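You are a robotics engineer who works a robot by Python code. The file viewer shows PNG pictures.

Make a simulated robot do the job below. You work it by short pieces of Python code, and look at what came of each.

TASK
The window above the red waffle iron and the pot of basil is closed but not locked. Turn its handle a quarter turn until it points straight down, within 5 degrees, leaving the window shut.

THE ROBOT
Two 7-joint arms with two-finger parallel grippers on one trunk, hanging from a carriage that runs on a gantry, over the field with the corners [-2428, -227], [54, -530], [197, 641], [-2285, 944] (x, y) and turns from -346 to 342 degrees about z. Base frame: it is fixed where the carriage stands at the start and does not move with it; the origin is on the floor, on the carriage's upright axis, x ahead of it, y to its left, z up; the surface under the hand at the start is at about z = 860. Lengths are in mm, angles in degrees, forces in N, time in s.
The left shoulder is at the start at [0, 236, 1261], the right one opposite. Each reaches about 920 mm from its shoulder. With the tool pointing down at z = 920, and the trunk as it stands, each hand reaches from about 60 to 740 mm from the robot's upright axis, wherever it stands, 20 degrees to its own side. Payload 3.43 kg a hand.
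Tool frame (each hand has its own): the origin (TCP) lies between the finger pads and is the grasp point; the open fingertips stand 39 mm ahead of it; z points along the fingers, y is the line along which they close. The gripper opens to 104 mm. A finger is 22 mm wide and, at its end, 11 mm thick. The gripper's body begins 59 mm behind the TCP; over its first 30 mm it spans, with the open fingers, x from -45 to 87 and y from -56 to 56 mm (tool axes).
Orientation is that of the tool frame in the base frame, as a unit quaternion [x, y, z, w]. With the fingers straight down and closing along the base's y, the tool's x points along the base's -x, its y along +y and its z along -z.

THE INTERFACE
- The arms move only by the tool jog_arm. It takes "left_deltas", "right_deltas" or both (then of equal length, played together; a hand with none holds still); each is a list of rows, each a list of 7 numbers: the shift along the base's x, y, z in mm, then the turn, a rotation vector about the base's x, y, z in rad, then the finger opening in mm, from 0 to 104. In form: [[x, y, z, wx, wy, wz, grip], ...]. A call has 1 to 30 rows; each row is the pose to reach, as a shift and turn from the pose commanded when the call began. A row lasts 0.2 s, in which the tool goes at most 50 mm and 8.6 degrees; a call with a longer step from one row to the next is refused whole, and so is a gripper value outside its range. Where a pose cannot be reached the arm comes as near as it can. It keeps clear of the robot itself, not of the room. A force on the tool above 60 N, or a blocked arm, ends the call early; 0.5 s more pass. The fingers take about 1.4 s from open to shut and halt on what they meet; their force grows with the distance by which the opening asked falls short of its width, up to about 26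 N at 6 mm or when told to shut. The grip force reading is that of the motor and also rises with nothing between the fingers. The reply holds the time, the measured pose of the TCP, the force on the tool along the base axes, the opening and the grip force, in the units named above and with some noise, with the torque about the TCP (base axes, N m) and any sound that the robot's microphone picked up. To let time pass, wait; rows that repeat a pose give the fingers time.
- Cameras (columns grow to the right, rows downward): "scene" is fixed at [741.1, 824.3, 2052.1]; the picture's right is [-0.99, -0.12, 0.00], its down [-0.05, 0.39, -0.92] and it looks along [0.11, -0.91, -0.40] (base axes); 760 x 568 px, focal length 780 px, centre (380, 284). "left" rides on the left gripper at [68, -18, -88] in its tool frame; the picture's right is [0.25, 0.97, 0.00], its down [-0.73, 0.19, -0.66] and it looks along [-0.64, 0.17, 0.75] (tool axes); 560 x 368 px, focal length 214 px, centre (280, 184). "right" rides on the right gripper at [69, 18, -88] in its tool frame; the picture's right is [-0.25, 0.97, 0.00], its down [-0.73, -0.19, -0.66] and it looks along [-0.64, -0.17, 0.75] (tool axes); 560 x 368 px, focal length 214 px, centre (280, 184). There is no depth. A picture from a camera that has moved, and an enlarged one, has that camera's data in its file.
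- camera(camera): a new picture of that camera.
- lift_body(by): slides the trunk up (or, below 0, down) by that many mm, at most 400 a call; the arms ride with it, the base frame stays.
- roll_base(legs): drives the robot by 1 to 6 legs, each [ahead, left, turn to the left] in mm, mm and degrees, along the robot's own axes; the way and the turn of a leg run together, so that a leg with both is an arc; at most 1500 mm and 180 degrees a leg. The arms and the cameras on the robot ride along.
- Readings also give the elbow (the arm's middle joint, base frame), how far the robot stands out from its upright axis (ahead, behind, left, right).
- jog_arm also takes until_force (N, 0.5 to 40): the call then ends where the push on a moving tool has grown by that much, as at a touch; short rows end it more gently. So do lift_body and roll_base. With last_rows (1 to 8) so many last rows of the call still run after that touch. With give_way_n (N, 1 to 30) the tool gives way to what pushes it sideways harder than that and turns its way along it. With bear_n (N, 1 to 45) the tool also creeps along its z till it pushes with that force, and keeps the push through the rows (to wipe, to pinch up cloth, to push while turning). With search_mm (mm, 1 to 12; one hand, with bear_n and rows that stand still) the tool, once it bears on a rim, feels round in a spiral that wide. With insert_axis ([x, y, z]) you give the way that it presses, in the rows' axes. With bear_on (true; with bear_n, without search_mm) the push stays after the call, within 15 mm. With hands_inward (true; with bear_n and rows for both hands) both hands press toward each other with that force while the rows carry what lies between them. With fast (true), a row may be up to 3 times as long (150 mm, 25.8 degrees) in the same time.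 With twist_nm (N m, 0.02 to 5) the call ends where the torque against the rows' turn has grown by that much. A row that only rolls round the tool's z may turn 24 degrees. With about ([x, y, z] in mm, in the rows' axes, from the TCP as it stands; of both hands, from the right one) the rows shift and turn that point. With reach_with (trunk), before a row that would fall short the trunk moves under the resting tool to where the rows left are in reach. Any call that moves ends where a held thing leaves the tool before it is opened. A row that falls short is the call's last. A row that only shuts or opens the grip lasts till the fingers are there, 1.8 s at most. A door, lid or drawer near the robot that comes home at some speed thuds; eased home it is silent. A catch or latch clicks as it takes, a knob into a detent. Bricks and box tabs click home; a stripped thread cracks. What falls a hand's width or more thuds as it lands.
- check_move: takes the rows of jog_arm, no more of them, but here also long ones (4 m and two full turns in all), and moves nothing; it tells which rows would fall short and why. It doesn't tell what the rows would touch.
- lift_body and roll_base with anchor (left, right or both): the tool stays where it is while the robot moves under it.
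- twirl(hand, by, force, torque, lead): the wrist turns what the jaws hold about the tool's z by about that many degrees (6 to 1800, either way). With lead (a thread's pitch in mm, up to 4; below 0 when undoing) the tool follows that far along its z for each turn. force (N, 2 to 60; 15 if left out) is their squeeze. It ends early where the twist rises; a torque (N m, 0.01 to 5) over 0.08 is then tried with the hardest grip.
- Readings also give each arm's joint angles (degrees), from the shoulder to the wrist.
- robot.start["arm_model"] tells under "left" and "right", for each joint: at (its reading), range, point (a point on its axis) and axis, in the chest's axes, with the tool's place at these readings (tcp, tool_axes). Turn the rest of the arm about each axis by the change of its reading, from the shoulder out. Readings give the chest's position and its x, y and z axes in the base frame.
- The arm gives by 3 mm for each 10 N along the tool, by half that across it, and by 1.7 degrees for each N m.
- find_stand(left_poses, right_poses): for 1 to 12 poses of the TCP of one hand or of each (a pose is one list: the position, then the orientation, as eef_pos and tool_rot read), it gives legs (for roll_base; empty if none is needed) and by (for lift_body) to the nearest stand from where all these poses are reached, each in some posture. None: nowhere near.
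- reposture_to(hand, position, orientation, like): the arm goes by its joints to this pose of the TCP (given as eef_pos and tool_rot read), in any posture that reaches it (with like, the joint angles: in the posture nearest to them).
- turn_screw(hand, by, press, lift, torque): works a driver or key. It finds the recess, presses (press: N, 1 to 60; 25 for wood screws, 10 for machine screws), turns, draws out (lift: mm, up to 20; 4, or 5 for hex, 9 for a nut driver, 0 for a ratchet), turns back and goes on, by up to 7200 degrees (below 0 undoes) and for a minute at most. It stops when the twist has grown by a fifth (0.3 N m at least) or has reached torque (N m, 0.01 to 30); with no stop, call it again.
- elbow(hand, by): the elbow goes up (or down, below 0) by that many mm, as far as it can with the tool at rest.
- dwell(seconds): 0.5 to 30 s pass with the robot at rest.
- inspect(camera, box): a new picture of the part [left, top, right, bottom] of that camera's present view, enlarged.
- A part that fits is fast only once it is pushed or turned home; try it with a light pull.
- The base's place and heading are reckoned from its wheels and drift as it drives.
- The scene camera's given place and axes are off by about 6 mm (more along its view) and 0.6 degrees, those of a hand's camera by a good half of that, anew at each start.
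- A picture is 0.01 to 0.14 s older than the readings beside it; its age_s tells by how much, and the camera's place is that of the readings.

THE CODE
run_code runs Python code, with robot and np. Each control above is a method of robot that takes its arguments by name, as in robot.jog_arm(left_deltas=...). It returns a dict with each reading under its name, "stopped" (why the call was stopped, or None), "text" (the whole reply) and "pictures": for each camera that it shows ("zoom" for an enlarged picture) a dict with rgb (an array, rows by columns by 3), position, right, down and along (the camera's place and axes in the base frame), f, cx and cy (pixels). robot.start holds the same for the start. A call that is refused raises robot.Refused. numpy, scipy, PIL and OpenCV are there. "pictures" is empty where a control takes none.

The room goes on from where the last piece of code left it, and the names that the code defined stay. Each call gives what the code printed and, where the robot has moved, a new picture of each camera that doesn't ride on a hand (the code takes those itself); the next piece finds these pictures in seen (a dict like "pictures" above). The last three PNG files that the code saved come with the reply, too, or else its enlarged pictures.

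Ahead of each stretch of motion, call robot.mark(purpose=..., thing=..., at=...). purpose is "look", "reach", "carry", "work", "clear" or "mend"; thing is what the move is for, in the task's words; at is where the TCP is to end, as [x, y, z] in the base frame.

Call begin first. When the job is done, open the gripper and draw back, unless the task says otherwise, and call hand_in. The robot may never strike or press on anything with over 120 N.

Request:
begin()

```text
The code runs in /workdir/runs/start0.
time_s: 0.0
left_eef_pos: [346.8, 203.4, 1000.7]
left_tool_rot: [-0.001, 1.0, 0.0, 0.003]
left_force: [0.3, 0.6, 0.8]
left_moment: [-0.03, 0.02, -0.01]
left_opening: 104.2
left_grasp_force: 0.1
left_joint angles: [-5.3, -55.3, 95.1, 78.4, 105.8, 163.9, 111.2]
left_elbow: [-1.7, 237.5, 1069.5]
right_eef_pos: [532.9, -132.9, 1000.4]
right_tool_rot: [0.0, 1.0, 0.0, 0.0]
right_force: [-0.2, -0.7, 0.1]
right_moment: [0.01, 0.04, 0.02]
right_opening: 104.0
right_grasp_force: 0.0
right_joint angles: [-10.9, 10.6, 55.3, 52.2, 105.9, 163.9, 116.7]
right_elbow: [188.5, -202.4, 1071.1]
trunk travel left (down, up): [-434.0, 206.0]
robot x, y, heading: [-0.8, 1.3, 0.2]
stands out: [594.0, 210.0, 313.0, 319.0]
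chest position: [0.6, 0.1, 1261.6]
chest axes: [[1.0, 0.0, 0.0], [0.0, 1.0, 0.0], [0.0, 0.0, 1.0]]
at 0 s; pictures: scene
```

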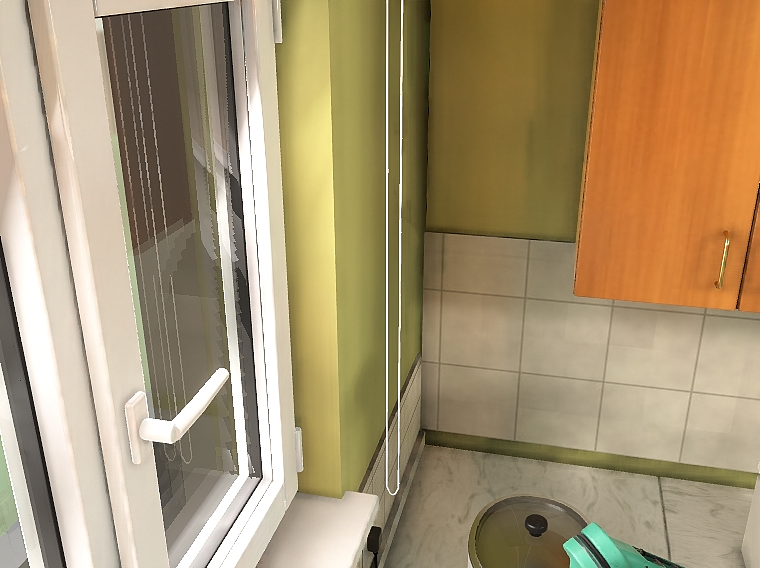

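```python
from PIL import Image
import json
print({k:(v if k not in('pictures','text') else None) for k,v in robot.start.items()})
P={}
for c in ['scene','left','right']:
    r=robot.camera(camera=c)
    p=r['pictures'][c]; P[c]=p
    Image.fromarray(p['rgb']).resize((p['rgb'].shape[1]*2,p['rgb'].shape[0]*2),Image.LANCZOS).save(c+'0.png')
    print(c,{k:v for k,v in p.items() if k!='rgb'})
```

```text
{'stopped': None, 'text': None, 'time_s': 0.0, 'left_eef_pos': [346.8, 203.4, 1000.7], 'left_tool_rot': [-0.001, 1.0, 0.0, 0.003], 'left_force': [0.3, 0.6, 0.8], 'left_moment': [-0.03, 0.02, -0.01], 'left_opening': 104.2, 'left_grasp_force': 0.1, 'left_joint angles': [-5.3, -55.3, 95.1, 78.4, 105.8, 163.9, 111.2], 'left_elbow': [-1.7, 237.5, 1069.5], 'right_eef_pos': [532.9, -132.9, 1000.4], 'right_tool_rot': [0.0, 1.0, 0.0, 0.0], 'right_force': [-0.2, -0.7, 0.1], 'right_moment': [0.01, 0.04, 0.02], 'right_opening': 104.0, 'right_grasp_force': 0.0, 'right_joint angles': [-10.9, 10.6, 55.3, 52.2, 105.9, 163.9, 116.7], 'right_elbow': [188.5, -202.4, 1071.1], 'trunk travel left (down, up)': [-434.0, 206.0], 'robot x, y, heading': [-0.8, 1.3, 0.2], 'stands out': [594.0, 210.0, 313.0, 319.0], 'chest position': [0.6, 0.1, 1261.6], 'chest axes': [[1.0, 0.0, 0.0], [0.0, 1.0, 0.0], [0.0, 0.0, 1.0]], 'pictures': None, 'arm_model': {'left': {'at': [-5.34, -55.34, 95.11, 78.43, 105.82, 163.86, 111.16], 'range': [[-107.0, 107.0], [-66.0, 124.0], [-26.0, 95.0], [2.0, 147.0], [-164.0, 164.0], [-164.0, 164.0], [-172.0, 172.0]], 'point': [[0.0, 235.9, 102.8], [0.0, 235.9, 0.0], [-132.4, 248.3, -91.9], [-0.7, 236.0, -192.2], [122.7, 224.4, -168.3], [347.4, 203.4, -47.3], [347.6, 203.4, -117.3]], 'axis': [[0.0, 0.0, 1.0], [-0.0931, -0.9957, 0.0], [-0.0931, -0.9957, 0.0], [-0.0931, -0.9957, 0.0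], [-0.8775, 0.082, -0.4726], [-0.8089, 0.3128, 0.4978], [-0.0028, 0.0002, 1.0]], 'slides': [False, False, False, False, False, False, False], 'tcp': [348.0, 203.4, -261.8], 'tool_axes': [[-1.0, 0.0001, -0.0028], [0.0, 1.0, -0.0002], [0.0028, -0.0002, -1.0]]}, 'right': {'at': [-10.86, 10.63, 55.25, 52.21, 105.86, 163.87, 116.72], 'range': [[-107.0, 107.0], [-66.0, 124.0], [-26.0, 95.0], [2.0, 147.0], [-164.0, 164.0], [-164.0, 164.0], [-172.0, 172.0]], 'point': [[0.0, -235.9, 102.8], [0.0, -235.9, 0.0], [29.3, -230.3, -158.9], [189.3, -199.6, -190.7], [311.1, -176.3, -167.1], [532.9, -133.7, -46.5], [533.0, -133.7, -116.5]], 'axis': [[0.0, 0.0, -1.0], [0.1883, -0.9821, 0.0], [0.1883, -0.9821, 0.0], [0.1883, -0.9821, 0.0], [0.8665, 0.1662, 0.4708], [0.7739, 0.3894, -0.4994], [0.0006, 0.0007, -1.0]], 'slides': [False, False, False, False, False, False, False], 'tcp': [533.1, -133.6, -261.0], 'tool_axes': [[-1.0, 0.0004, -0.0006], [0.0004, 1.0, 0.0007], [0.0006, 0.0007, -1.0]]}}}
scene {'position': array([ 741.1,  824.3, 2052.1]), 'right': array([-0.9925, -0.122 ,  0.    ]), 'down': array([-0.0482,  0.3925, -0.9185]), 'along': array([ 0.112 , -0.9116, -0.3954]), 'f': 780.3, 'cx': 380.0, 'cy': 284.0, 'age_s': 0.068}
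left {'position': array([ 279. ,  185.2, 1086.8]), 'right': array([-2.533e-01,  9.674e-01,  3.000e-04]), 'down': array([0.7283, 0.1906, 0.6582]), 'along': array([ 0.6367,  0.1669, -0.7528]), 'f': 213.5, 'cx': 280.0, 'cy': 184.0, 'age_s': 0.048}
right {'position': array([ 465.5, -115.5, 1088. ]), 'right': array([ 0.2514,  0.9679, -0.0014]), 'down': array([ 0.7293, -0.1885,  0.6579]), 'along': array([ 0.6364, -0.1664, -0.7532]), 'f': 213.5, 'cx': 280.0, 'cy': 184.0, 'age_s': 0.055}
at 0 s; pictures: scene0.png, left0.png, right0.png
```

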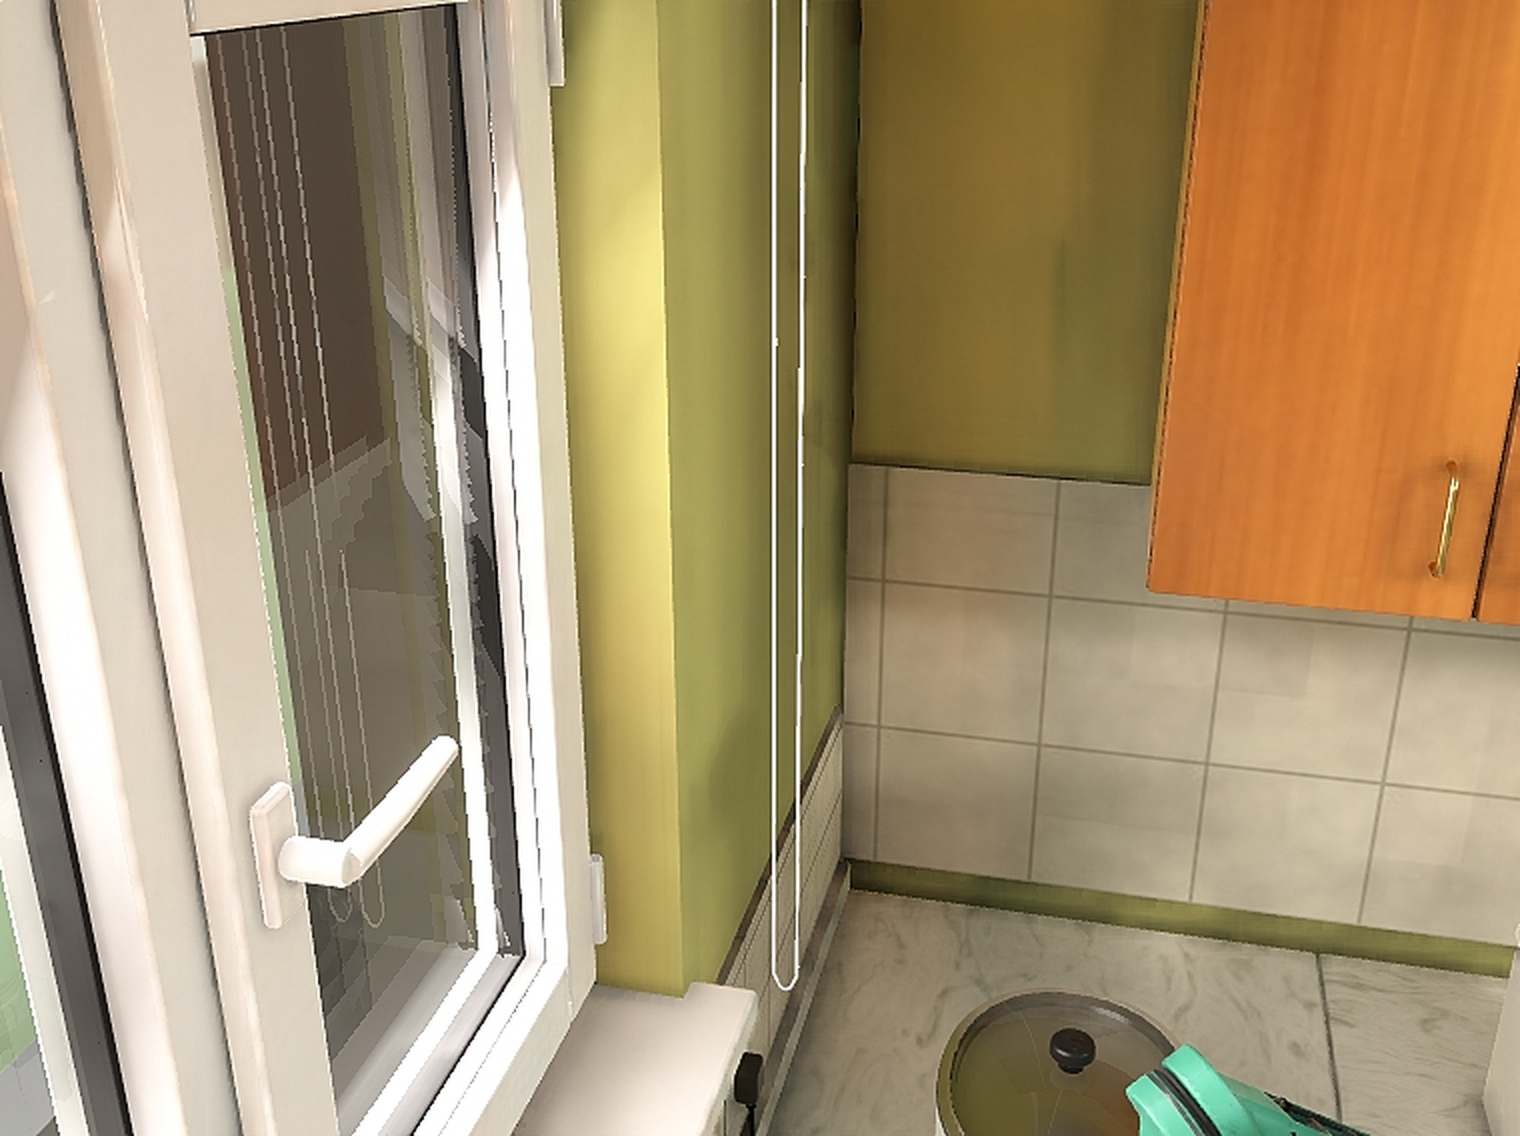

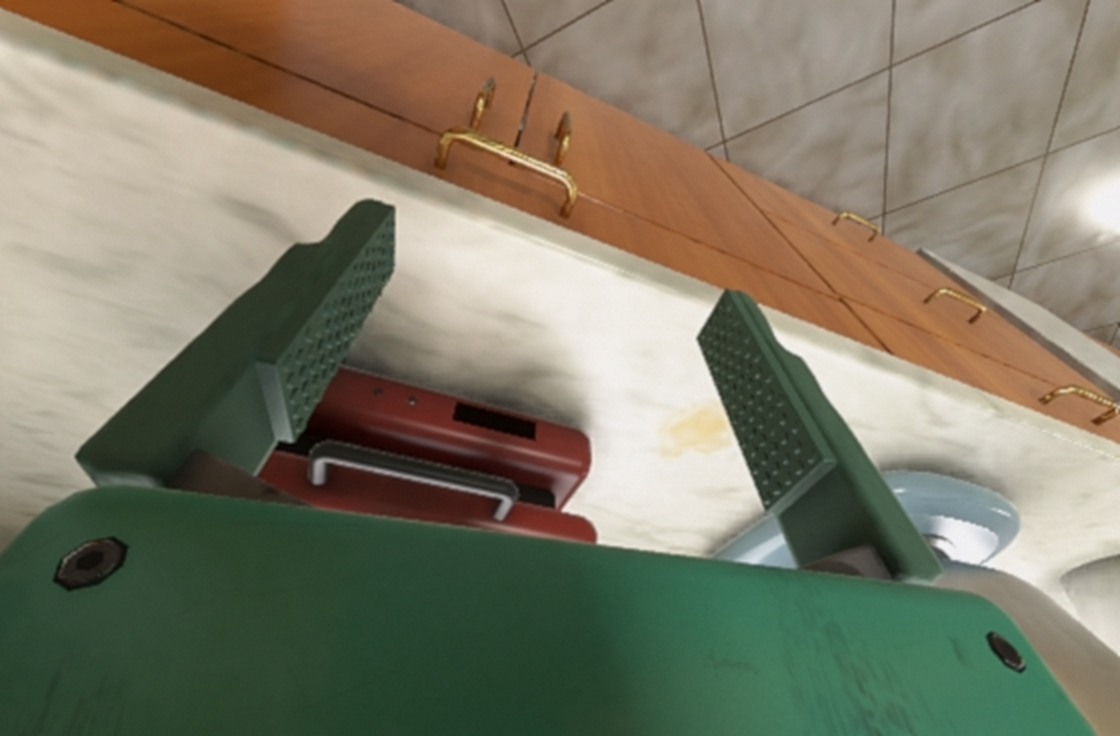

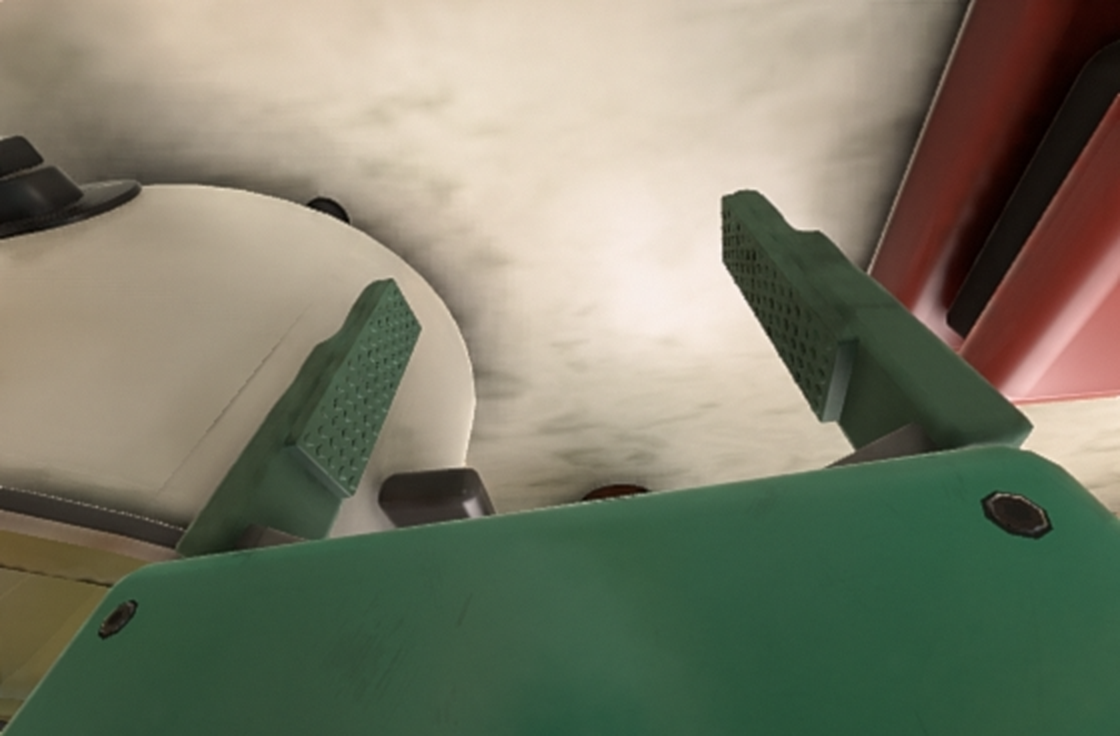

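```python
def ray(p,u,v):
    d=np.array(p['along'])+np.array(p['right'])*(u-p['cx'])/p['f']+np.array(p['down'])*(v-p['cy'])/p['f']
    return np.array(p['position']),d/np.linalg.norm(d)
def hit(p,u,v,n,c):
    o,d=ray(p,u,v); n=np.array(n,float); return o+d*(c-o@n)/(d@n)
def proj(p,X):
    d=np.array(X)-p['position']; z=d@p['along']
    return np.array([p['cx']+p['f']*(d@p['right'])/z,p['cy']+p['f']*(d@p['down'])/z])
ey=np.array([143,1171,0.]);ey/=np.linalg.norm(ey); ex=np.array([ey[1],-ey[0],0]); ez=np.array([0,0,1.])
RM=np.array([ex,ey,ez])
S=P['scene']
print('vp',proj(S,S['position']-ey*1e5))
c=hit(S,425,445,ez,860);print('corner',c,RM@c)
wx=(RM@c)[0]
for wx_ in (wx,wx+15):
    e=hit(S,341,497,ex,wx_);print('reveal',e,RM@e)
    f=hit(S,298,491,ey,(RM@e)[1]);print('frame',f,RM@f)
    for off in (0,20):
        h=hit(S,140,428,ex,(RM@f)[0]-off-10);print('handle base',h,RM@h)
print(RM@S['position'])
z=robot.inspect(camera='scene',box=[110,350,250,480]); Z0=z['pictures']['zoom']; Image.fromarray(Z0['rgb']).save('z0.png'); print({k:v for k,v in Z0.items() if k!='rgb'},Z0['rgb'].shape)
z=robot.inspect(camera='scene',box=[200,368,500,568]); Z1=z['pictures']['zoom']; Image.fromarray(Z1['rgb']).save('z1.png')
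```

```text
vp [591.34388435 -51.96968606]
corner [ 832.44087831 -882.8946022   860.        ] [ 933.32459386 -775.47785073  860.        ]
reveal [ 922.06832236 -148.95238551 1264.4330979 ] [ 933.32459386  -36.08333076 1264.4330979 ]
frame [ 992.55643177 -157.56024174 1262.48824365] [1004.33634469  -36.08333076 1262.48824365]
handle base [1032.5246009   252.22799038 1648.97033595] [ 994.33634469  375.52795399 1648.97033595]
handle base [1016.2720749   284.13200667 1671.45256747] [ 974.33634469  405.22662158 1671.45256747]
reveal [ 931.18943574 -198.00597255 1224.73333706] [ 948.32459386  -83.66955893 1224.73333706]
frame [1005.23026658 -207.04767948 1222.69045882] [1022.91545855  -83.66955893 1222.69045882]
handle base [1047.62247746  222.59057283 1628.08533898] [1012.91545855  347.93920765 1628.08533898]
handle base [1031.36995146  254.49458911 1650.56757051] [ 992.91545855  377.63787525 1650.56757051]
[ 635.71565918  908.0557806  2052.1       ]
{'position': array([ 741.1,  824.3, 2052.1]), 'right': array([-0.9925, -0.122 ,  0.    ]), 'down': array([-0.0482,  0.3925, -0.9185]), 'along': array([ 0.112 , -0.9116, -0.3954]), 'f': 3409.2, 'cx': 1253.8, 'cy': -288.4, 'age_s': 0.068} (568, 760, 3)
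at 0 s; pictures: z0.png, z1.png
```

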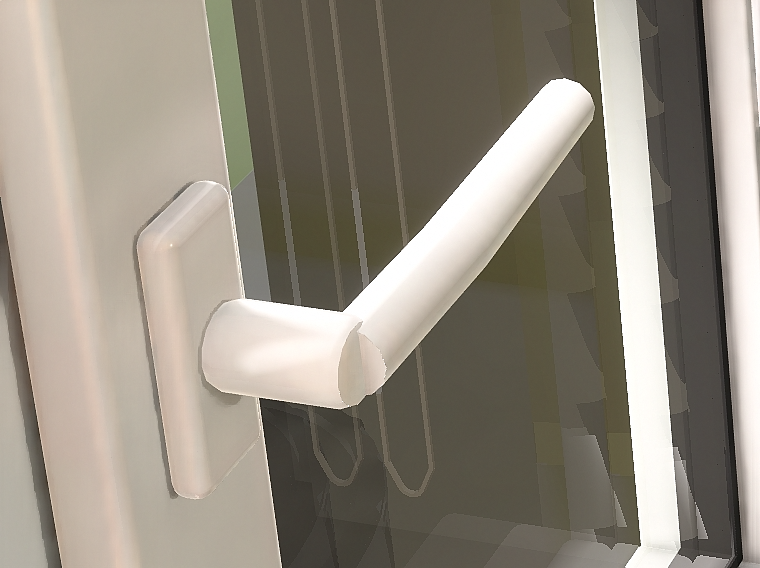

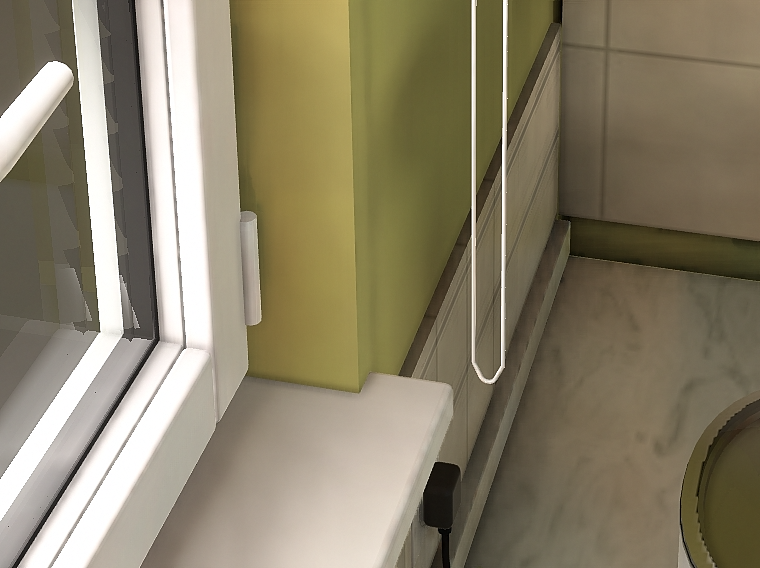

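```python
from scipy.spatial.transform import Rotation as Ro, Slerp
from scipy.optimize import least_squares
for X in (985,1000,1015):
    b=hit(Z0,224,346,ex,X); yb=(RM@b)[1]
    n=hit(Z0,359,362,ey,yb)
    t=hit(Z0,570,104,ez,b[2])
    m=hit(Z0,468,240,ez,b[2])
    print(X,'neck base',RM@b,'neck end',RM@n,'mid',RM@m,'tip',RM@t)
AM=robot.start['arm_model']['left']
def fk(q,AM=AM):
    R=np.eye(3);t=np.zeros(3);pts=[]
    for i in range(7):
        a=np.array(AM['axis'][i]);a/=np.linalg.norm(a);p=np.array(AM['point'][i])
        pts.append(R@p+t)
        Ri=Ro.from_rotvec(a*np.radians(q[i]-AM['at'][i])).as_matrix()
        t=t+R@(p-Ri@p);R=R@Ri
    return R@np.array(AM['tcp'])+t, R@np.array(AM['tool_axes']).T, np.array(pts)
Rg=np.column_stack([-ey,-ez,ex])
def room(x,y,z): return RM.T@np.array([x,y,z],float)
piv=room(940,350,1630)
def pose(a,r=70,back=0):
    Q=Ro.from_rotvec(ex*np.radians(a)).as_matrix()
    return piv+Q@(-ey*r)-ex*back, Q@Rg
def pl(p,R): return [float(v) for v in p]+[float(v) for v in Ro.from_matrix(R).as_quat()]
poses=[pl(*pose(0,back=100)),pl(*pose(0,back=-20)),pl(*pose(45,back=-20)),pl(*pose(90,back=-20)),pl(*pose(90,back=120))]
print(robot.find_stand(left_poses=poses)['text'])
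# cabinet, counter edge
print('cab',[RM@hit(S,574,296,ey,y) for y in (-480,-440)])
print('counter edge',RM@hit(P['left'],100,42,ez,860),RM@hit(P['left'],500,205,ez,860))
print('lid',RM@hit(S,536,524,ez,1100),RM@hit(S,536,524,ez,1050))
```

```text
985 neck base [ 985.          383.14077899 1654.13215975] neck end [ 954.37232023  383.14077899 1655.22507256] mid [ 954.34700929  333.64791083 1654.13215975] tip [ 957.61077734  273.75456722 1654.13215975]
1000 neck base [1000.          360.59832831 1637.0414491 ] neck end [ 968.05701593  360.59832831 1638.181297  ] mid [ 968.03061801  308.97999121 1637.0414491 ] tip [ 971.43454843  246.5145307  1637.0414491 ]
1015 neck base [1015.          338.05587764 1619.95073845] neck end [ 981.74171162  338.05587764 1621.13752144] mid [ 981.71422673  284.31207158 1619.95073845] tip [ 985.25831951  219.27449417 1619.95073845]
legs: [[118.9, 2.0, 0.0], [0.0, 0.0, -30.0]]
by: 200.0
cab [array([ 604.80593844, -480.        , 1450.83872634]), array([ 605.6966727 , -440.        , 1468.16544425])]
counter edge [341.56251922  79.49539805 860.        ] [353.65082278 622.61404307 860.        ]
lid [ 633.35960839 -245.75764759 1100.        ] [ 633.23587922 -306.35072752 1050.        ]
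at 0 s; pictures: scene
```

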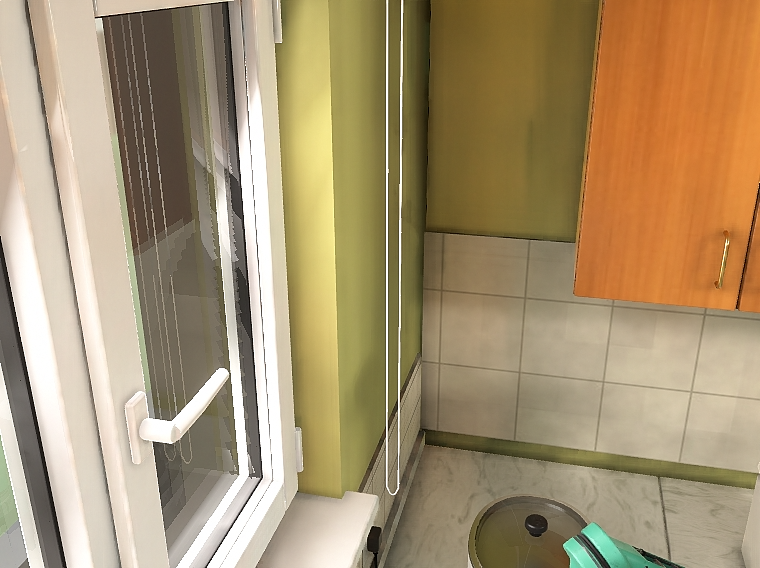

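```python
lo=np.array(AM['range'])[:,0];hi=np.array(AM['range'])[:,1]
def ik(p,R,q0,chest,head,w=0.02):
    C=Ro.from_euler('z',head,degrees=True).as_matrix()
    pc=C.T@(p-chest);Rc=C.T@R
    def f(q):
        a,b,_=fk(q)
        return np.r_[a-pc,300*Ro.from_matrix(b@Rc.T).as_rotvec(),w*(q-q0)]
    s=least_squares(f,np.clip(q0,lo+.01,hi-.01),bounds=(lo,hi))
    return s.x,np.linalg.norm(s.fun[:6])
np.set_printoptions(precision=1,suppress=True,linewidth=150)
piv=room(955,360,1637)
q0=np.array(AM['at'])
rng=np.random.default_rng(0)
for head,yy in ((-7,80),(-20,80),(-30,80),(-30,0),(-30,200),(-45,150)):
    chest=room(110,yy,1461)
    print('head',head,'y',yy)
    sols=[]
    for k in range(12):
        q,e=ik(*pose(0),rng.uniform(lo,hi),chest,head,w=0.001)
        if e<1 and not any(np.abs(q[4:]-s[4:]).max()<50 for s in sols): sols.append(q)
    for q in sols:
        qq=q;em=0
        for a in range(10,101,10):
            qq,e=ik(*pose(a),qq,chest,head);em=max(em,e)
        print('  ',q,'->',qq,round(em,1))
```

```text
head -7 y 80
   [ -2.3  73.7   4.7  52.3 164.   47.5 -99.7] -> [   0.3   84.8  -26.    59.5  149.    28.2 -172. ] 73.4
head -20 y 80
   [ 11.1  55.6  25.2  57.5  12.4 -56.4 106.8] -> [ 19.2  48.4  20.9  65.1  22.5 -52.1  -2.5] 0.0
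   [  11.1   57.4   20.8   60.7  162.1   57.2 -103.6] -> [  12.7   71.1  -26.    82.3  145.7   35.8 -172. ] 94.8
head -30 y 80
   [ 22.3  62.9  -2.3  86.7  17.5 -67.2 108.9] -> [ 31.   55.5  -5.2  91.6  26.5 -61.2   0.3] 0.0
   [  22.3   50.    24.9   69.7  161.7   64.  -106.8] -> [  23.1   63.8  -26.    94.1  144.9   38.8 -172. ] 109.5
head -30 y 0
   [ 30.8  54.6  16.3  74.2  27.  -65.  102.3] -> [ 39.1  50.6   9.4  78.8  36.8 -59.2  -7.8] 0.0
head -30 y 200
   [  9.8  49.1  32.1  60.1  -0.4 -61.3 117. ] -> [ 18.3  37.2  32.3  68.9   8.8 -56.8   9.4] 0.0
head -45 y 150
   [ 32.6  19.3  93.   21.3   5.6 -51.1 109.1] -> [ 42.3   5.7  91.6  32.1  18.7 -46.1  -3.2] 0.0
   [  32.6   48.3   16.5   88.2  153.2   74.4 -108.1] -> [  36.     6.5   95.    19.8  146.4   31.8 -172. ] 69.6
at 0 s; pictures: none, as the robot has not moved
```

```python
head=-25; chest=room(108,140,1461); C=Ro.from_euler('z',head,degrees=True).as_matrix()
print(chest)
qg,e=ik(*pose(0),np.array([10,50,30,60,5,-60,110.]),chest,head);print(qg,e)
qq=qg
for a in range(15,106,15):
    qq,e=ik(*pose(a,back=-15),qq,chest,head);print(a,qq,round(e,1))
qp,e=ik(*pose(0,back=130),np.array([10,25,55,75,5,-60,110.]),chest,head);print('pre',qp,e)
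for s in np.linspace(0,1,11):
    q=q0+(qp-q0)*s;p,R,pts=fk(q)
    print(round(s,1),RM@(C@p+chest),(RM@C@R[:,2])*10,'wrist',RM@(C@pts[5]+chest),'elbow',RM@(C@pts[3]+chest))
print('right',RM@(C@np.array([533,-133,-261])+chest))
```

```text
[ 124.2  125.9 1461. ]
[ 10.5  51.8  29.4  58.5   5.8 -58.7 112. ] 0.0004341907371947906
15 [ 10.9  52.3  27.3  57.1   4.9 -55.1  96.3] 0.0
30 [ 11.6  49.9  27.2  58.9   5.4 -54.1  80.5] 0.0
45 [ 12.7  47.8  27.   60.5   6.5 -53.1  64.3] 0.0
60 [ 14.1  46.2  26.8  61.8   8.3 -52.4  47.8] 0.0
75 [ 15.8  45.3  26.5  62.8  10.5 -51.9  31. ] 0.0
90 [ 17.6  45.1  26.   63.4  13.  -51.8  14.1] 0.0
105 [ 19.4  45.6  25.5  63.6  15.7 -52.1  -2.6] 0.0
pre [  8.2  22.8  57.1  72.5   9.6 -74.1 115.8] 0.0024062999205990785
0.0 [ 501.9  225.6 1199.2] [  0.  -0. -10.] wrist [ 501.3  225.8 1413.7] elbow [ 180.4  364.6 1268.8]
0.1 [ 583.2  310.4 1240.2] [ 3.2  3.8 -8.7] wrist [ 514.8  229.3 1426.6] elbow [ 199.3  356.9 1261.1]
0.2 [ 643.3  376.2 1330. ] [ 5.3  6.7 -5.2] wrist [ 528.7  233.2 1441.4] elbow [ 220.   349.6 1255.8]
0.3 [ 674.9  406.  1446.2] [ 6.2  7.8 -0.6] wrist [ 542.5  237.6 1458.2] elbow [ 242.2  342.9 1253.3]
0.4 [ 684.   393.1 1561.1] [6.  7.  3.9] wrist [ 556.1  242.8 1477.2] elbow [ 265.6  337.  1253.7]
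0.5 [ 685.6  344.6 1650.7] [5.4 4.5 7.1] wrist [ 569.   248.7 1498.4] elbow [ 289.6  332.  1257. ]
0.6 [ 695.6  280.  1701.4] [5.4 1.1 8.4] wrist [ 580.9  255.4 1521.9] elbow [ 314.   328.1 1263.5]
0.7 [ 723.   224.8 1712.6] [ 6.1 -1.8  7.7] wrist [ 591.3  262.9 1547.6] elbow [ 338.3  325.5 1273.2]
0.8 [ 764.5  202.4 1694.8] [ 7.7 -3.2  5.6] wrist [ 600.   271.2 1575.5] elbow [ 362.1  324.1 1286. ]
0.9 [ 805.3  225.2 1664.3] [ 9.3 -2.6  2.8] wrist [ 606.5  280.3 1605.3] elbow [ 384.8  324.1 1301.8]
1.0 [ 825.  290. 1637.] [10.  0.  0.] wrist [ 610.5  290.  1637. ] elbow [ 406.   325.4 1320.6]
right [ 573.6 -151.5 1200. ]
at 0 s; pictures: none, as the robot has not moved
```

```python
o,d1=ray(S,393,495);_,d2=ray(S,187,463);o=RM@o;d1=RM@d1;d2=RM@d2
d1=d1/-d1[1];d2=d2/-d2[1]
t=(2*1035-2*o[0])/(d1[0]+d2[0]);print('cord',o+t*d1,o+t*d2)
pre=pose(0,back=130)
robot.mark(purpose='reach',thing='window handle',at=[float(v) for v in pre[0]])
r=robot.lift_body(by=200);print(r['text'])
```

```text
cord [ 857.2  -67.6 1258.6] [1212.8  -67.6 1256.8]
time_s: 2.9
left_eef_pos: [348.1, 202.5, 1198.4]
left_tool_rot: [-0.001, 1.0, 0.0, 0.003]
left_force: [-0.2, 0.7, -0.1]
left_moment: [-0.01, -0.01, -0.01]
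left_opening: 104.2
left_grasp_force: 0.1
left_joint angles: [-5.3, -55.8, 96.0, 78.0, 105.9, 163.8, 111.2]
left_elbow: [-0.2, 236.3, 1265.3]
right_eef_pos: [533.2, -134.5, 1199.8]
right_tool_rot: [0.0, 1.0, 0.0, 0.0]
right_force: [-0.3, -0.6, 0.5]
right_moment: [-0.01, 0.01, 0.01]
right_opening: 104.0
right_grasp_force: 0.0
right_joint angles: [-10.8, 10.4, 56.5, 51.0, 106.3, 163.4, 117.1]
right_elbow: [190.3, -198.7, 1271.7]
trunk travel left (down, up): [-634.0, 6.0]
robot x, y, heading: [-0.8, 1.3, 0.2]
stands out: [595.0, 211.0, 313.0, 319.0]
chest position: [-0.0, -0.4, 1457.5]
chest axes: [[1.0, 0.0, 0.0], [0.0, 1.0, 0.0], [0.0, 0.0, 1.0]]
at 3 s; pictures: scene
```

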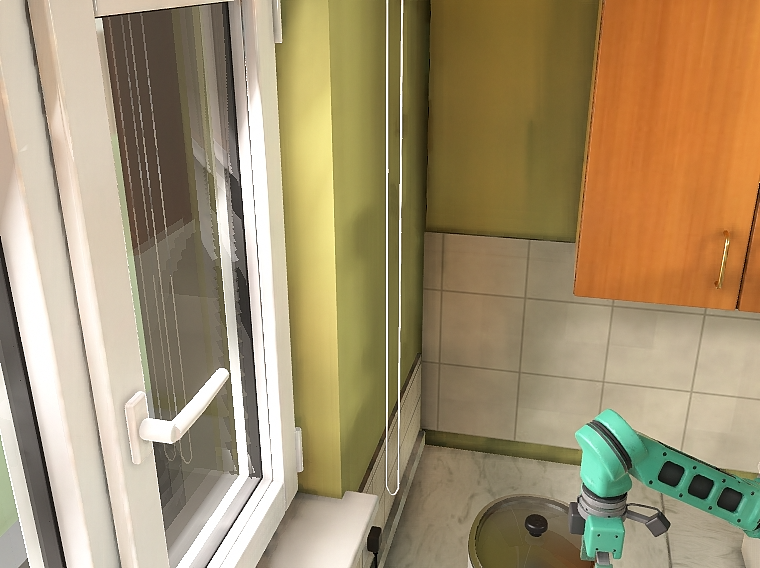

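```python
def shot(c,name,k=2):
    p=robot.camera(camera=c)['pictures'][c]
    Image.fromarray(p['rgb']).resize((p['rgb'].shape[1]*k,p['rgb'].shape[0]*k),Image.LANCZOS).save(name+'.png');return p
L1=shot('left','l1');R1=shot('right','r1')
```

```text
at 3 s; pictures: l1.png, r1.png
```

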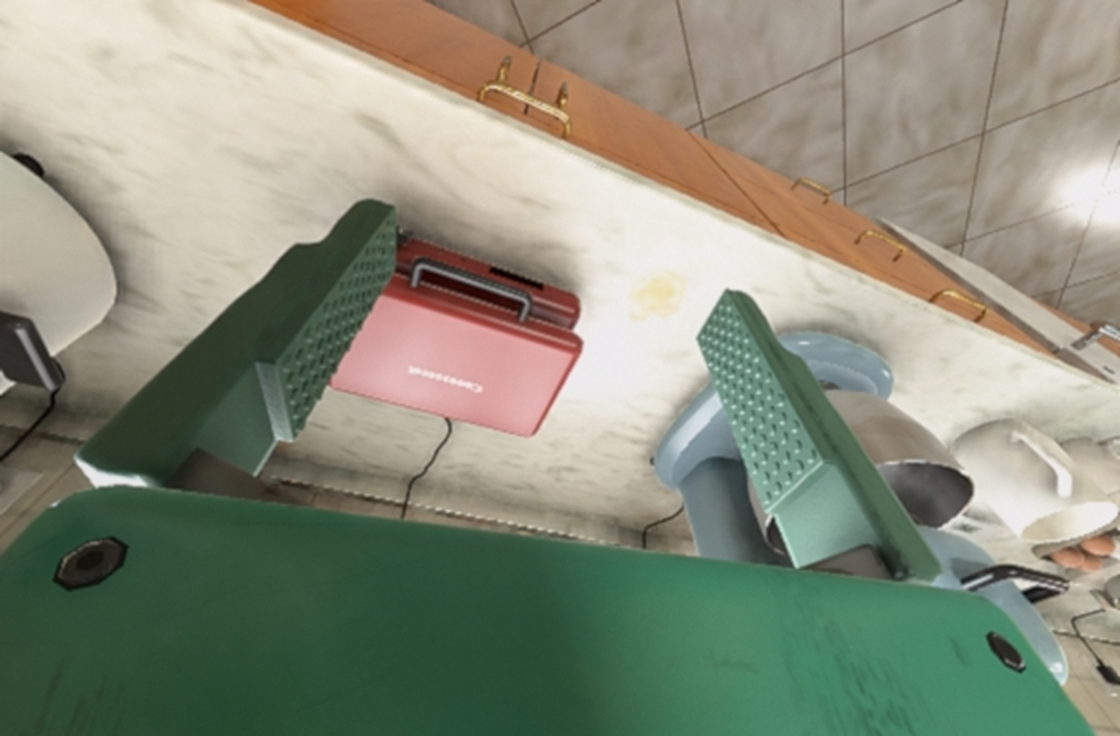

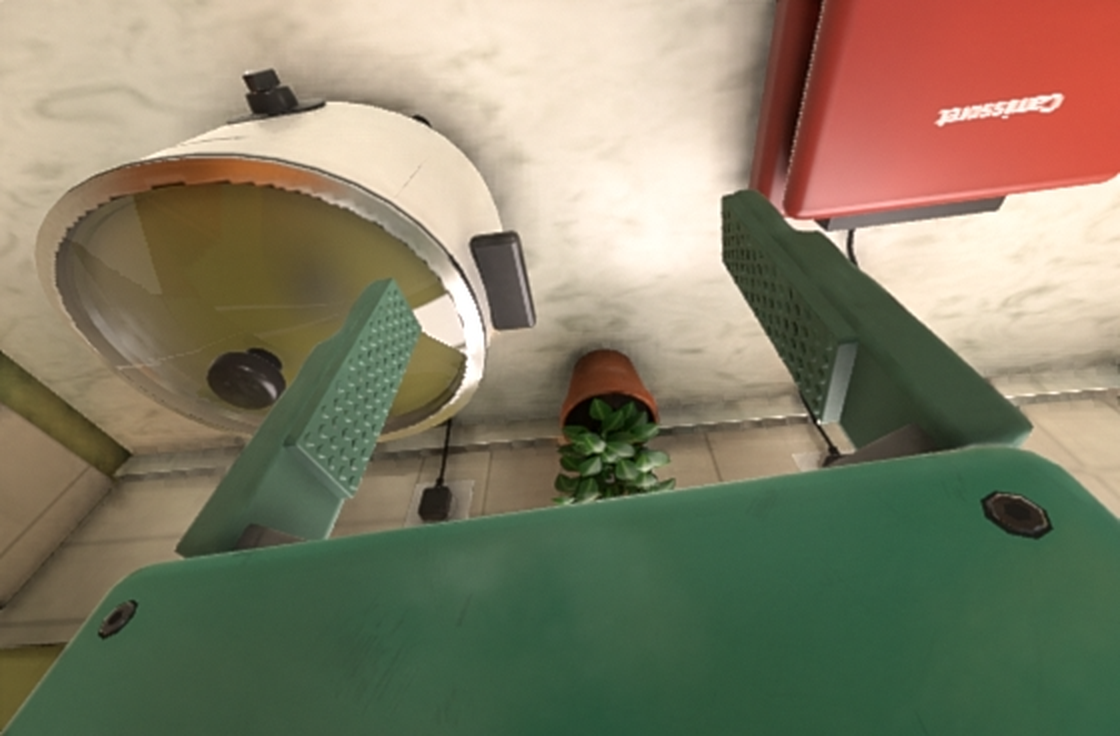

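```python
def tri(obs):
    A=np.zeros((3,3));b=np.zeros(3);rs=[ray(*o) for o in obs]
    for o,d in rs:
        M=np.eye(3)-np.outer(d,d);A+=M;b+=M@o
    X=np.linalg.solve(A,b)
    return X,[round(float(np.linalg.norm(np.cross(X-o,d))),1) for o,d in rs]
X,e=tri([(S,536,524),(R1,123,189)]);print('knob',RM@X,e)
print('wall foot',RM@hit(R1,65,228,ez,860),RM@hit(R1,350,211,ez,860),RM@hit(R1,550,196,ez,860))
if X[2]<1120:
    r=robot.roll_base(legs=[[94,150,-25]]);print(r['text'])
```

```text
knob [ 633.8 -281.4 1077.9] [5.7, 5.7]
wall foot [ 938.6 -821.3  860. ] [979.2  84.2 860. ] [990.8 632.6 860. ]
time_s: 4.6
left_eef_pos: [524.7, 161.1, 1199.6]
left_tool_rot: [0.214, 0.977, 0.0, 0.001]
left_force: [0.6, -0.3, 0.2]
left_moment: [0.01, 0.0, 0.01]
left_opening: 104.2
left_grasp_force: 0.1
left_joint angles: [-5.3, -55.9, 96.2, 77.9, 105.8, 163.9, 111.1]
left_elbow: [221.4, 337.3, 1270.1]
right_eef_pos: [551.4, -221.4, 1199.3]
right_tool_rot: [0.215, 0.977, 0.0, 0.0]
right_force: [-0.2, 0.2, 0.9]
right_moment: [0.01, -0.03, 0.0]
right_opening: 104.0
right_grasp_force: 0.1
right_joint angles: [-10.8, 10.4, 56.6, 51.0, 106.3, 163.4, 117.1]
right_elbow: [210.8, -135.0, 1269.9]
trunk travel left (down, up): [-632.0, 8.0]
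robot x, y, heading: [126.4, 125.8, -24.9]
stands out: [595.0, 211.0, 313.0, 319.0]
chest position: [123.2, 123.7, 1458.9]
chest axes: [[0.9075, -0.4201, 0.0], [0.4201, 0.9075, -0.0001], [0.0001, 0.0, 1.0]]
at 5 s; pictures: scene
```

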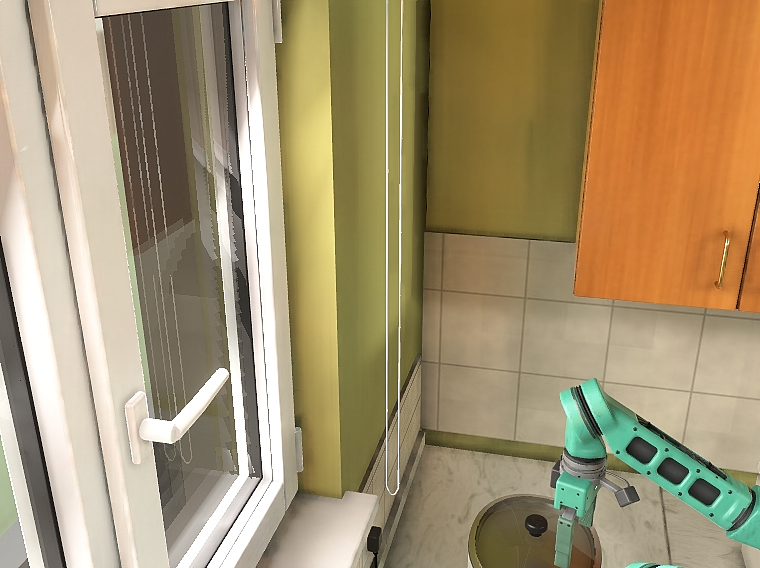

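```python
robot.mark(purpose='reach',thing='window handle',at=[float(v) for v in pre[0]])
pp=pl(*pre)
r=robot.reposture_to(hand='left',position=pp[:3],orientation=pp[3:],like=[float(v) for v in qp]);print(r['text'])
L2=shot('left','l2')
```

```text
time_s: 10.6
left_eef_pos: [854.0, 187.7, 1636.3]
left_tool_rot: [-0.469, 0.529, -0.528, 0.47]
left_force: [0.7, 0.1, 0.3]
left_moment: [-0.01, -0.02, 0.0]
left_opening: 104.2
left_grasp_force: 0.1
left_joint angles: [8.2, 12.5, 81.5, 51.7, 6.1, -66.1, 114.6]
left_elbow: [409.4, 286.3, 1343.2]
right_eef_pos: [551.6, -221.2, 1199.4]
right_tool_rot: [0.215, 0.977, 0.0, 0.0]
right_force: [0.6, 0.2, 0.0]
right_moment: [-0.01, 0.0, 0.05]
right_opening: 104.0
right_grasp_force: 0.0
right_joint angles: [-10.8, 10.0, 58.5, 49.3, 106.7, 163.0, 117.5]
right_elbow: [211.3, -138.0, 1270.2]
trunk travel left (down, up): [-632.0, 8.0]
robot x, y, heading: [126.7, 126.0, -25.0]
stands out: [677.0, 94.0, 387.0, 319.0]
chest position: [124.0, 124.2, 1454.9]
chest axes: [[0.9073, -0.4204, -0.0001], [0.4204, 0.9073, 0.0], [0.0001, 0.0, 1.0]]
at 11 s; pictures: scene, l2.png
```

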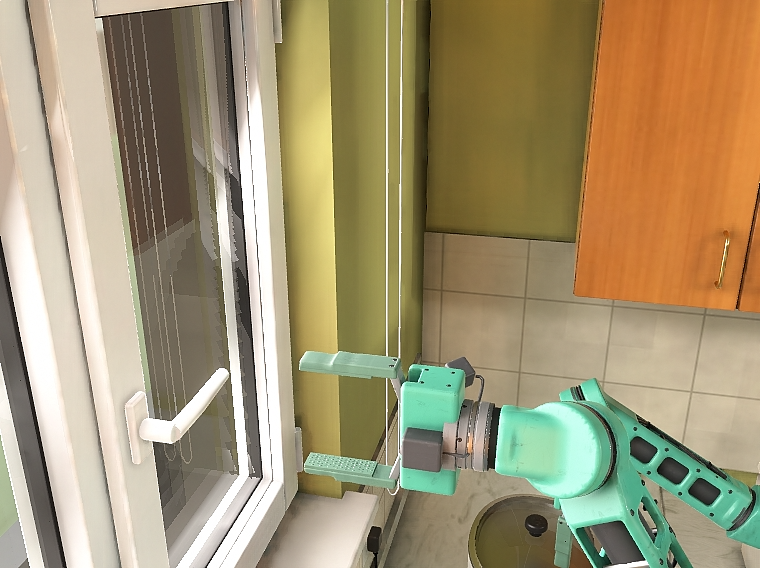

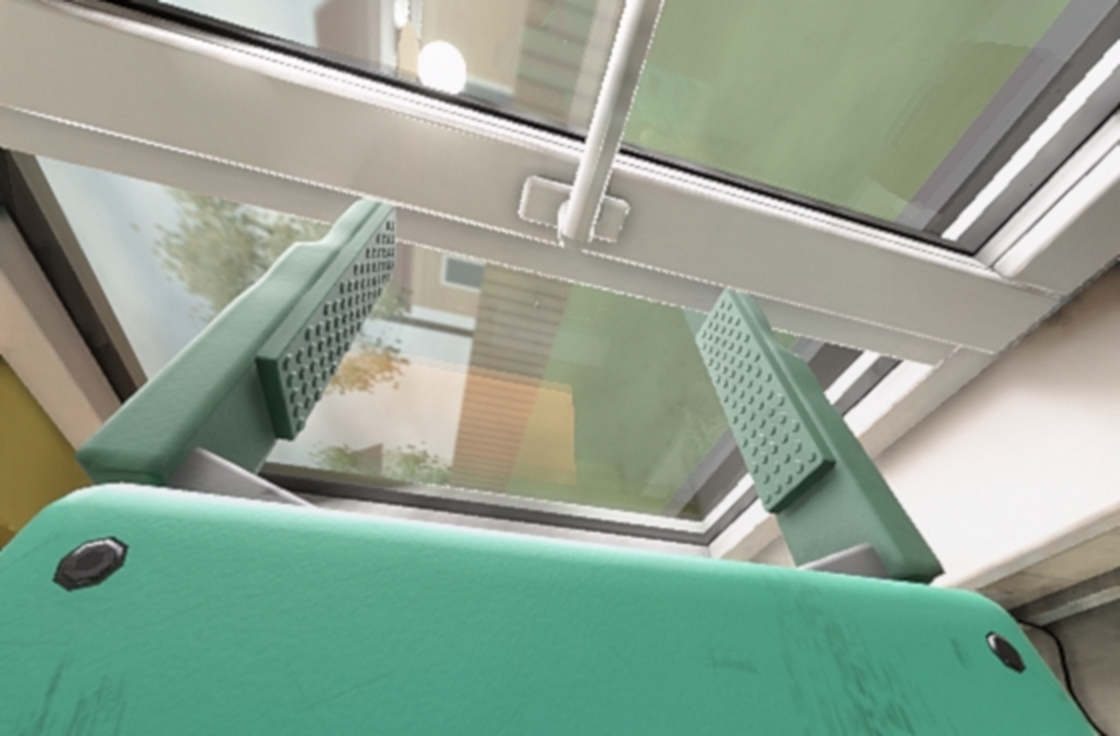

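```python
def zoom(c,box,name,k=1):
    p=robot.inspect(camera=c,box=box)['pictures']['zoom']
    Image.fromarray(p['rgb']).resize((p['rgb'].shape[1]*k,p['rgb'].shape[0]*k),Image.LANCZOS).save(name+'.png');return p
LZ=zoom('left',[235,65,345,137],'lz',2)
SZ=zoom('scene',[270,340,480,500],'sz',2)
print({k:v for k,v in LZ.items() if k!='rgb'})
tcp=np.array(r['left_eef_pos']);Rt=Ro.from_quat(r['left_tool_rot']).as_matrix()
for a in ([11,52,39],[-11,52,39],[11,-52,39],[-11,-52,39],[-11,63,39],[-11,-63,39],[11,-63,39]):
    print(a,proj(SZ,tcp+Rt@a)*2,proj(L2,tcp+Rt@a)*2)
print(Rt.T@(L2['position']-tcp))
```

```text
{'position': array([ 758.2,  130.5, 1654.9]), 'right': array([-0. , -0.2, -1. ]), 'down': array([-0.6,  0.8, -0.2]), 'along': array([ 0.8,  0.5, -0.2]), 'f': 1087.1, 'cx': 229.1, 'cy': 606.5, 'age_s': 0.038}
[11, 52, 39] [310.9 761.2] [720.2 283.1]
[-11, 52, 39] [261.2 850.5] [691.  333.9]
[11, -52, 39] [284.9 122.7] [403.1 204.5]
[-11, -52, 39] [231.8 199.9] [401.8 269.4]
[-11, 63, 39] [264.2 915.3] [717.9 339.9]
[-11, -63, 39] [228.5 126.9] [367.  261.6]
[11, -63, 39] [282.   51.1] [364.5 194.9]
[ 68.1 -18.7 -88.4]
at 11 s; pictures: lz.png, sz.png
```

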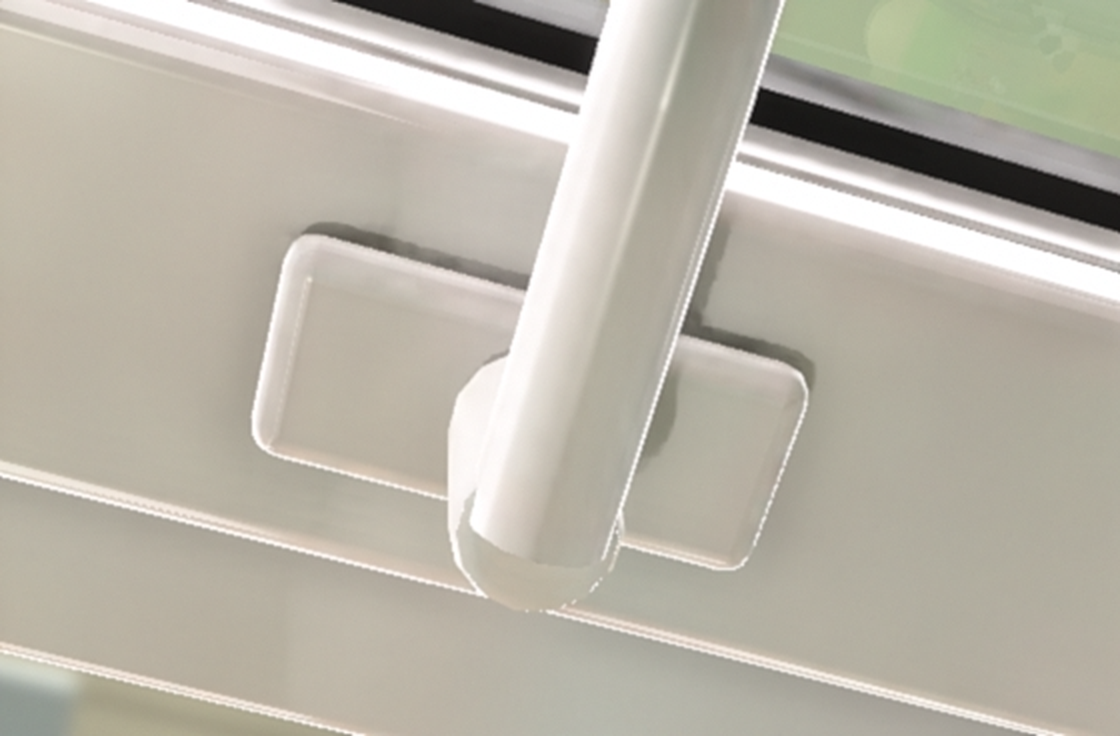

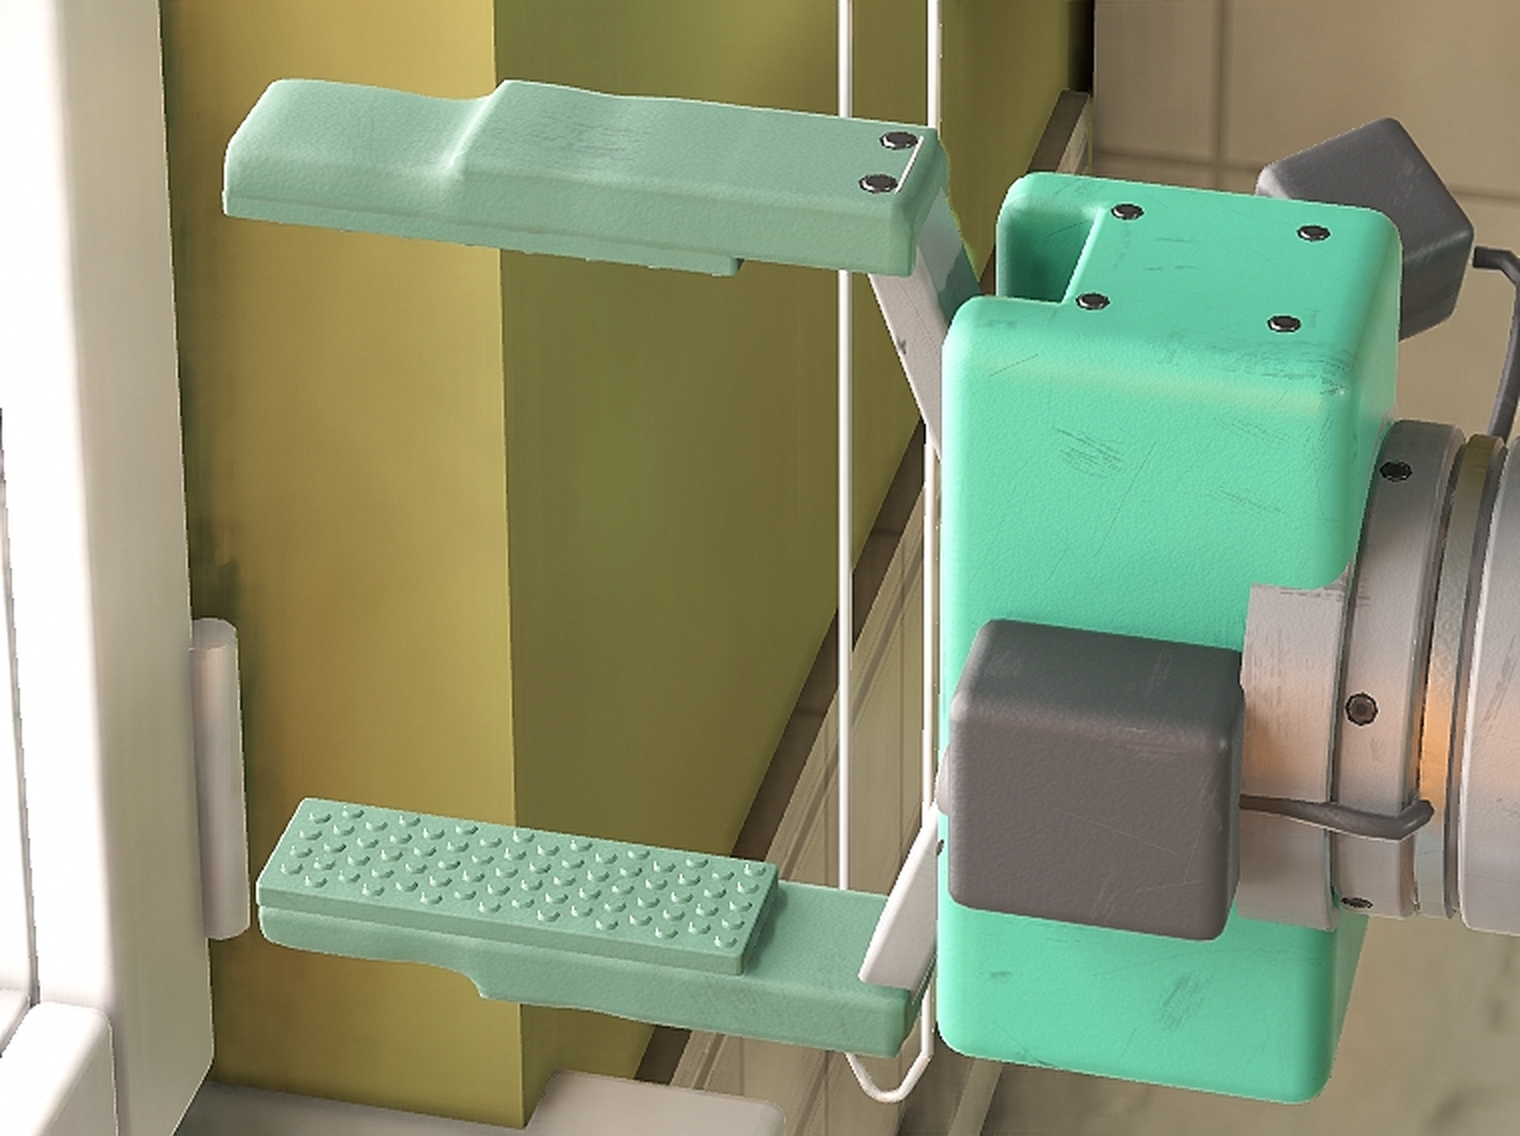

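```python
Zc=dict(Z0);Zc['cx']=Z0['cx']-3.7;Zc['cy']=Z0['cy']+16
for nm,Zs in (('raw',Z0),('corr',Zc)):
    X,e=tri([(Zs,361,362),(LZ,537.5/2,538/2)]);print(nm,'pivot',RM@X,e)
    for n,a,b in (('top near',(170,246),(272,445)),('top far',(226,192),(310,278)),('bot near',(205,494),(735,566))):
        Y,e=tri([(Zs,*a),(LZ,b[0]/2,b[1]/2)]);print('  plate',n,RM@Y,e)
    y=(RM@X)[1];n=hit(Zs,361,362,ey,y)
    print('  neck base',RM@hit(Zs,224,346,ey,y),'neck end',RM@n,'sash',RM@hit(Zs,137,240,ey,y+15))
    print('  mid',RM@hit(Zs,468,240,ez,n[2]),'tip',RM@hit(Zs,570,104,ez,n[2]))
xl=(RM@X)[0]
print('lever in hand cam',RM@hit(LZ,537.5/2,538/2,ex,xl),RM@hit(LZ,696/2,0,ex,xl),RM@hit(L2,646/2,0,ex,xl))
# sash edges: long edge and lower rail, to check the plane
print([RM@hit(L2,u/2,v/2,ex,xl+42) for u,v in ((0,106),(560,243),(990,352),(1060,295),(1118,258))])
```

```text
raw pivot [ 987.2  328.4 1616.2] [1.9, 1.9]
  plate top near [1023.3  340.2 1648.7] [2.2, 2.2]
  plate top far [1022.5  317.2 1648.6] [1.8, 1.8]
  plate bot near [1023.6  340.9 1582.9] [2.1, 2.1]
  neck base [1021.4  328.4 1612.6] neck end [ 987.1  328.4 1613.9] sash [1029.4  343.4 1648.7]
  mid [ 986.6  275.6 1613.9] tip [ 990.1  209.6 1613.9]
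corr pivot [ 986.5  327.1 1617.8] [0.3, 0.3]
  plate top near [1022.8  339.  1650.1] [0.5, 0.5]
  plate top far [1022.   316.1 1650.1] [0.0, 0.0]
  plate bot near [1022.8  339.6 1584.6] [0.5, 0.5]
  neck base [1020.7  327.1 1616.2] neck end [ 986.5  327.1 1617.5] sash [1028.7  342.1 1652.1]
  mid [ 986.   274.  1617.5] tip [ 989.8  207.5 1617.5]
lever in hand cam [ 986.5  327.  1618. ] [ 986.5  267.4 1618.1] [ 986.5  214.2 1617.8]
[array([1028.5,  353.5, 1963.4]), array([1028.5,  353.1, 1621.1]), array([1028.5,  355.9, 1230. ]), array([1028.5,  295.6, 1228.4]), array([1028.5,  260.3, 1218.6])]
at 11 s; pictures: none, as the robot has not moved
```

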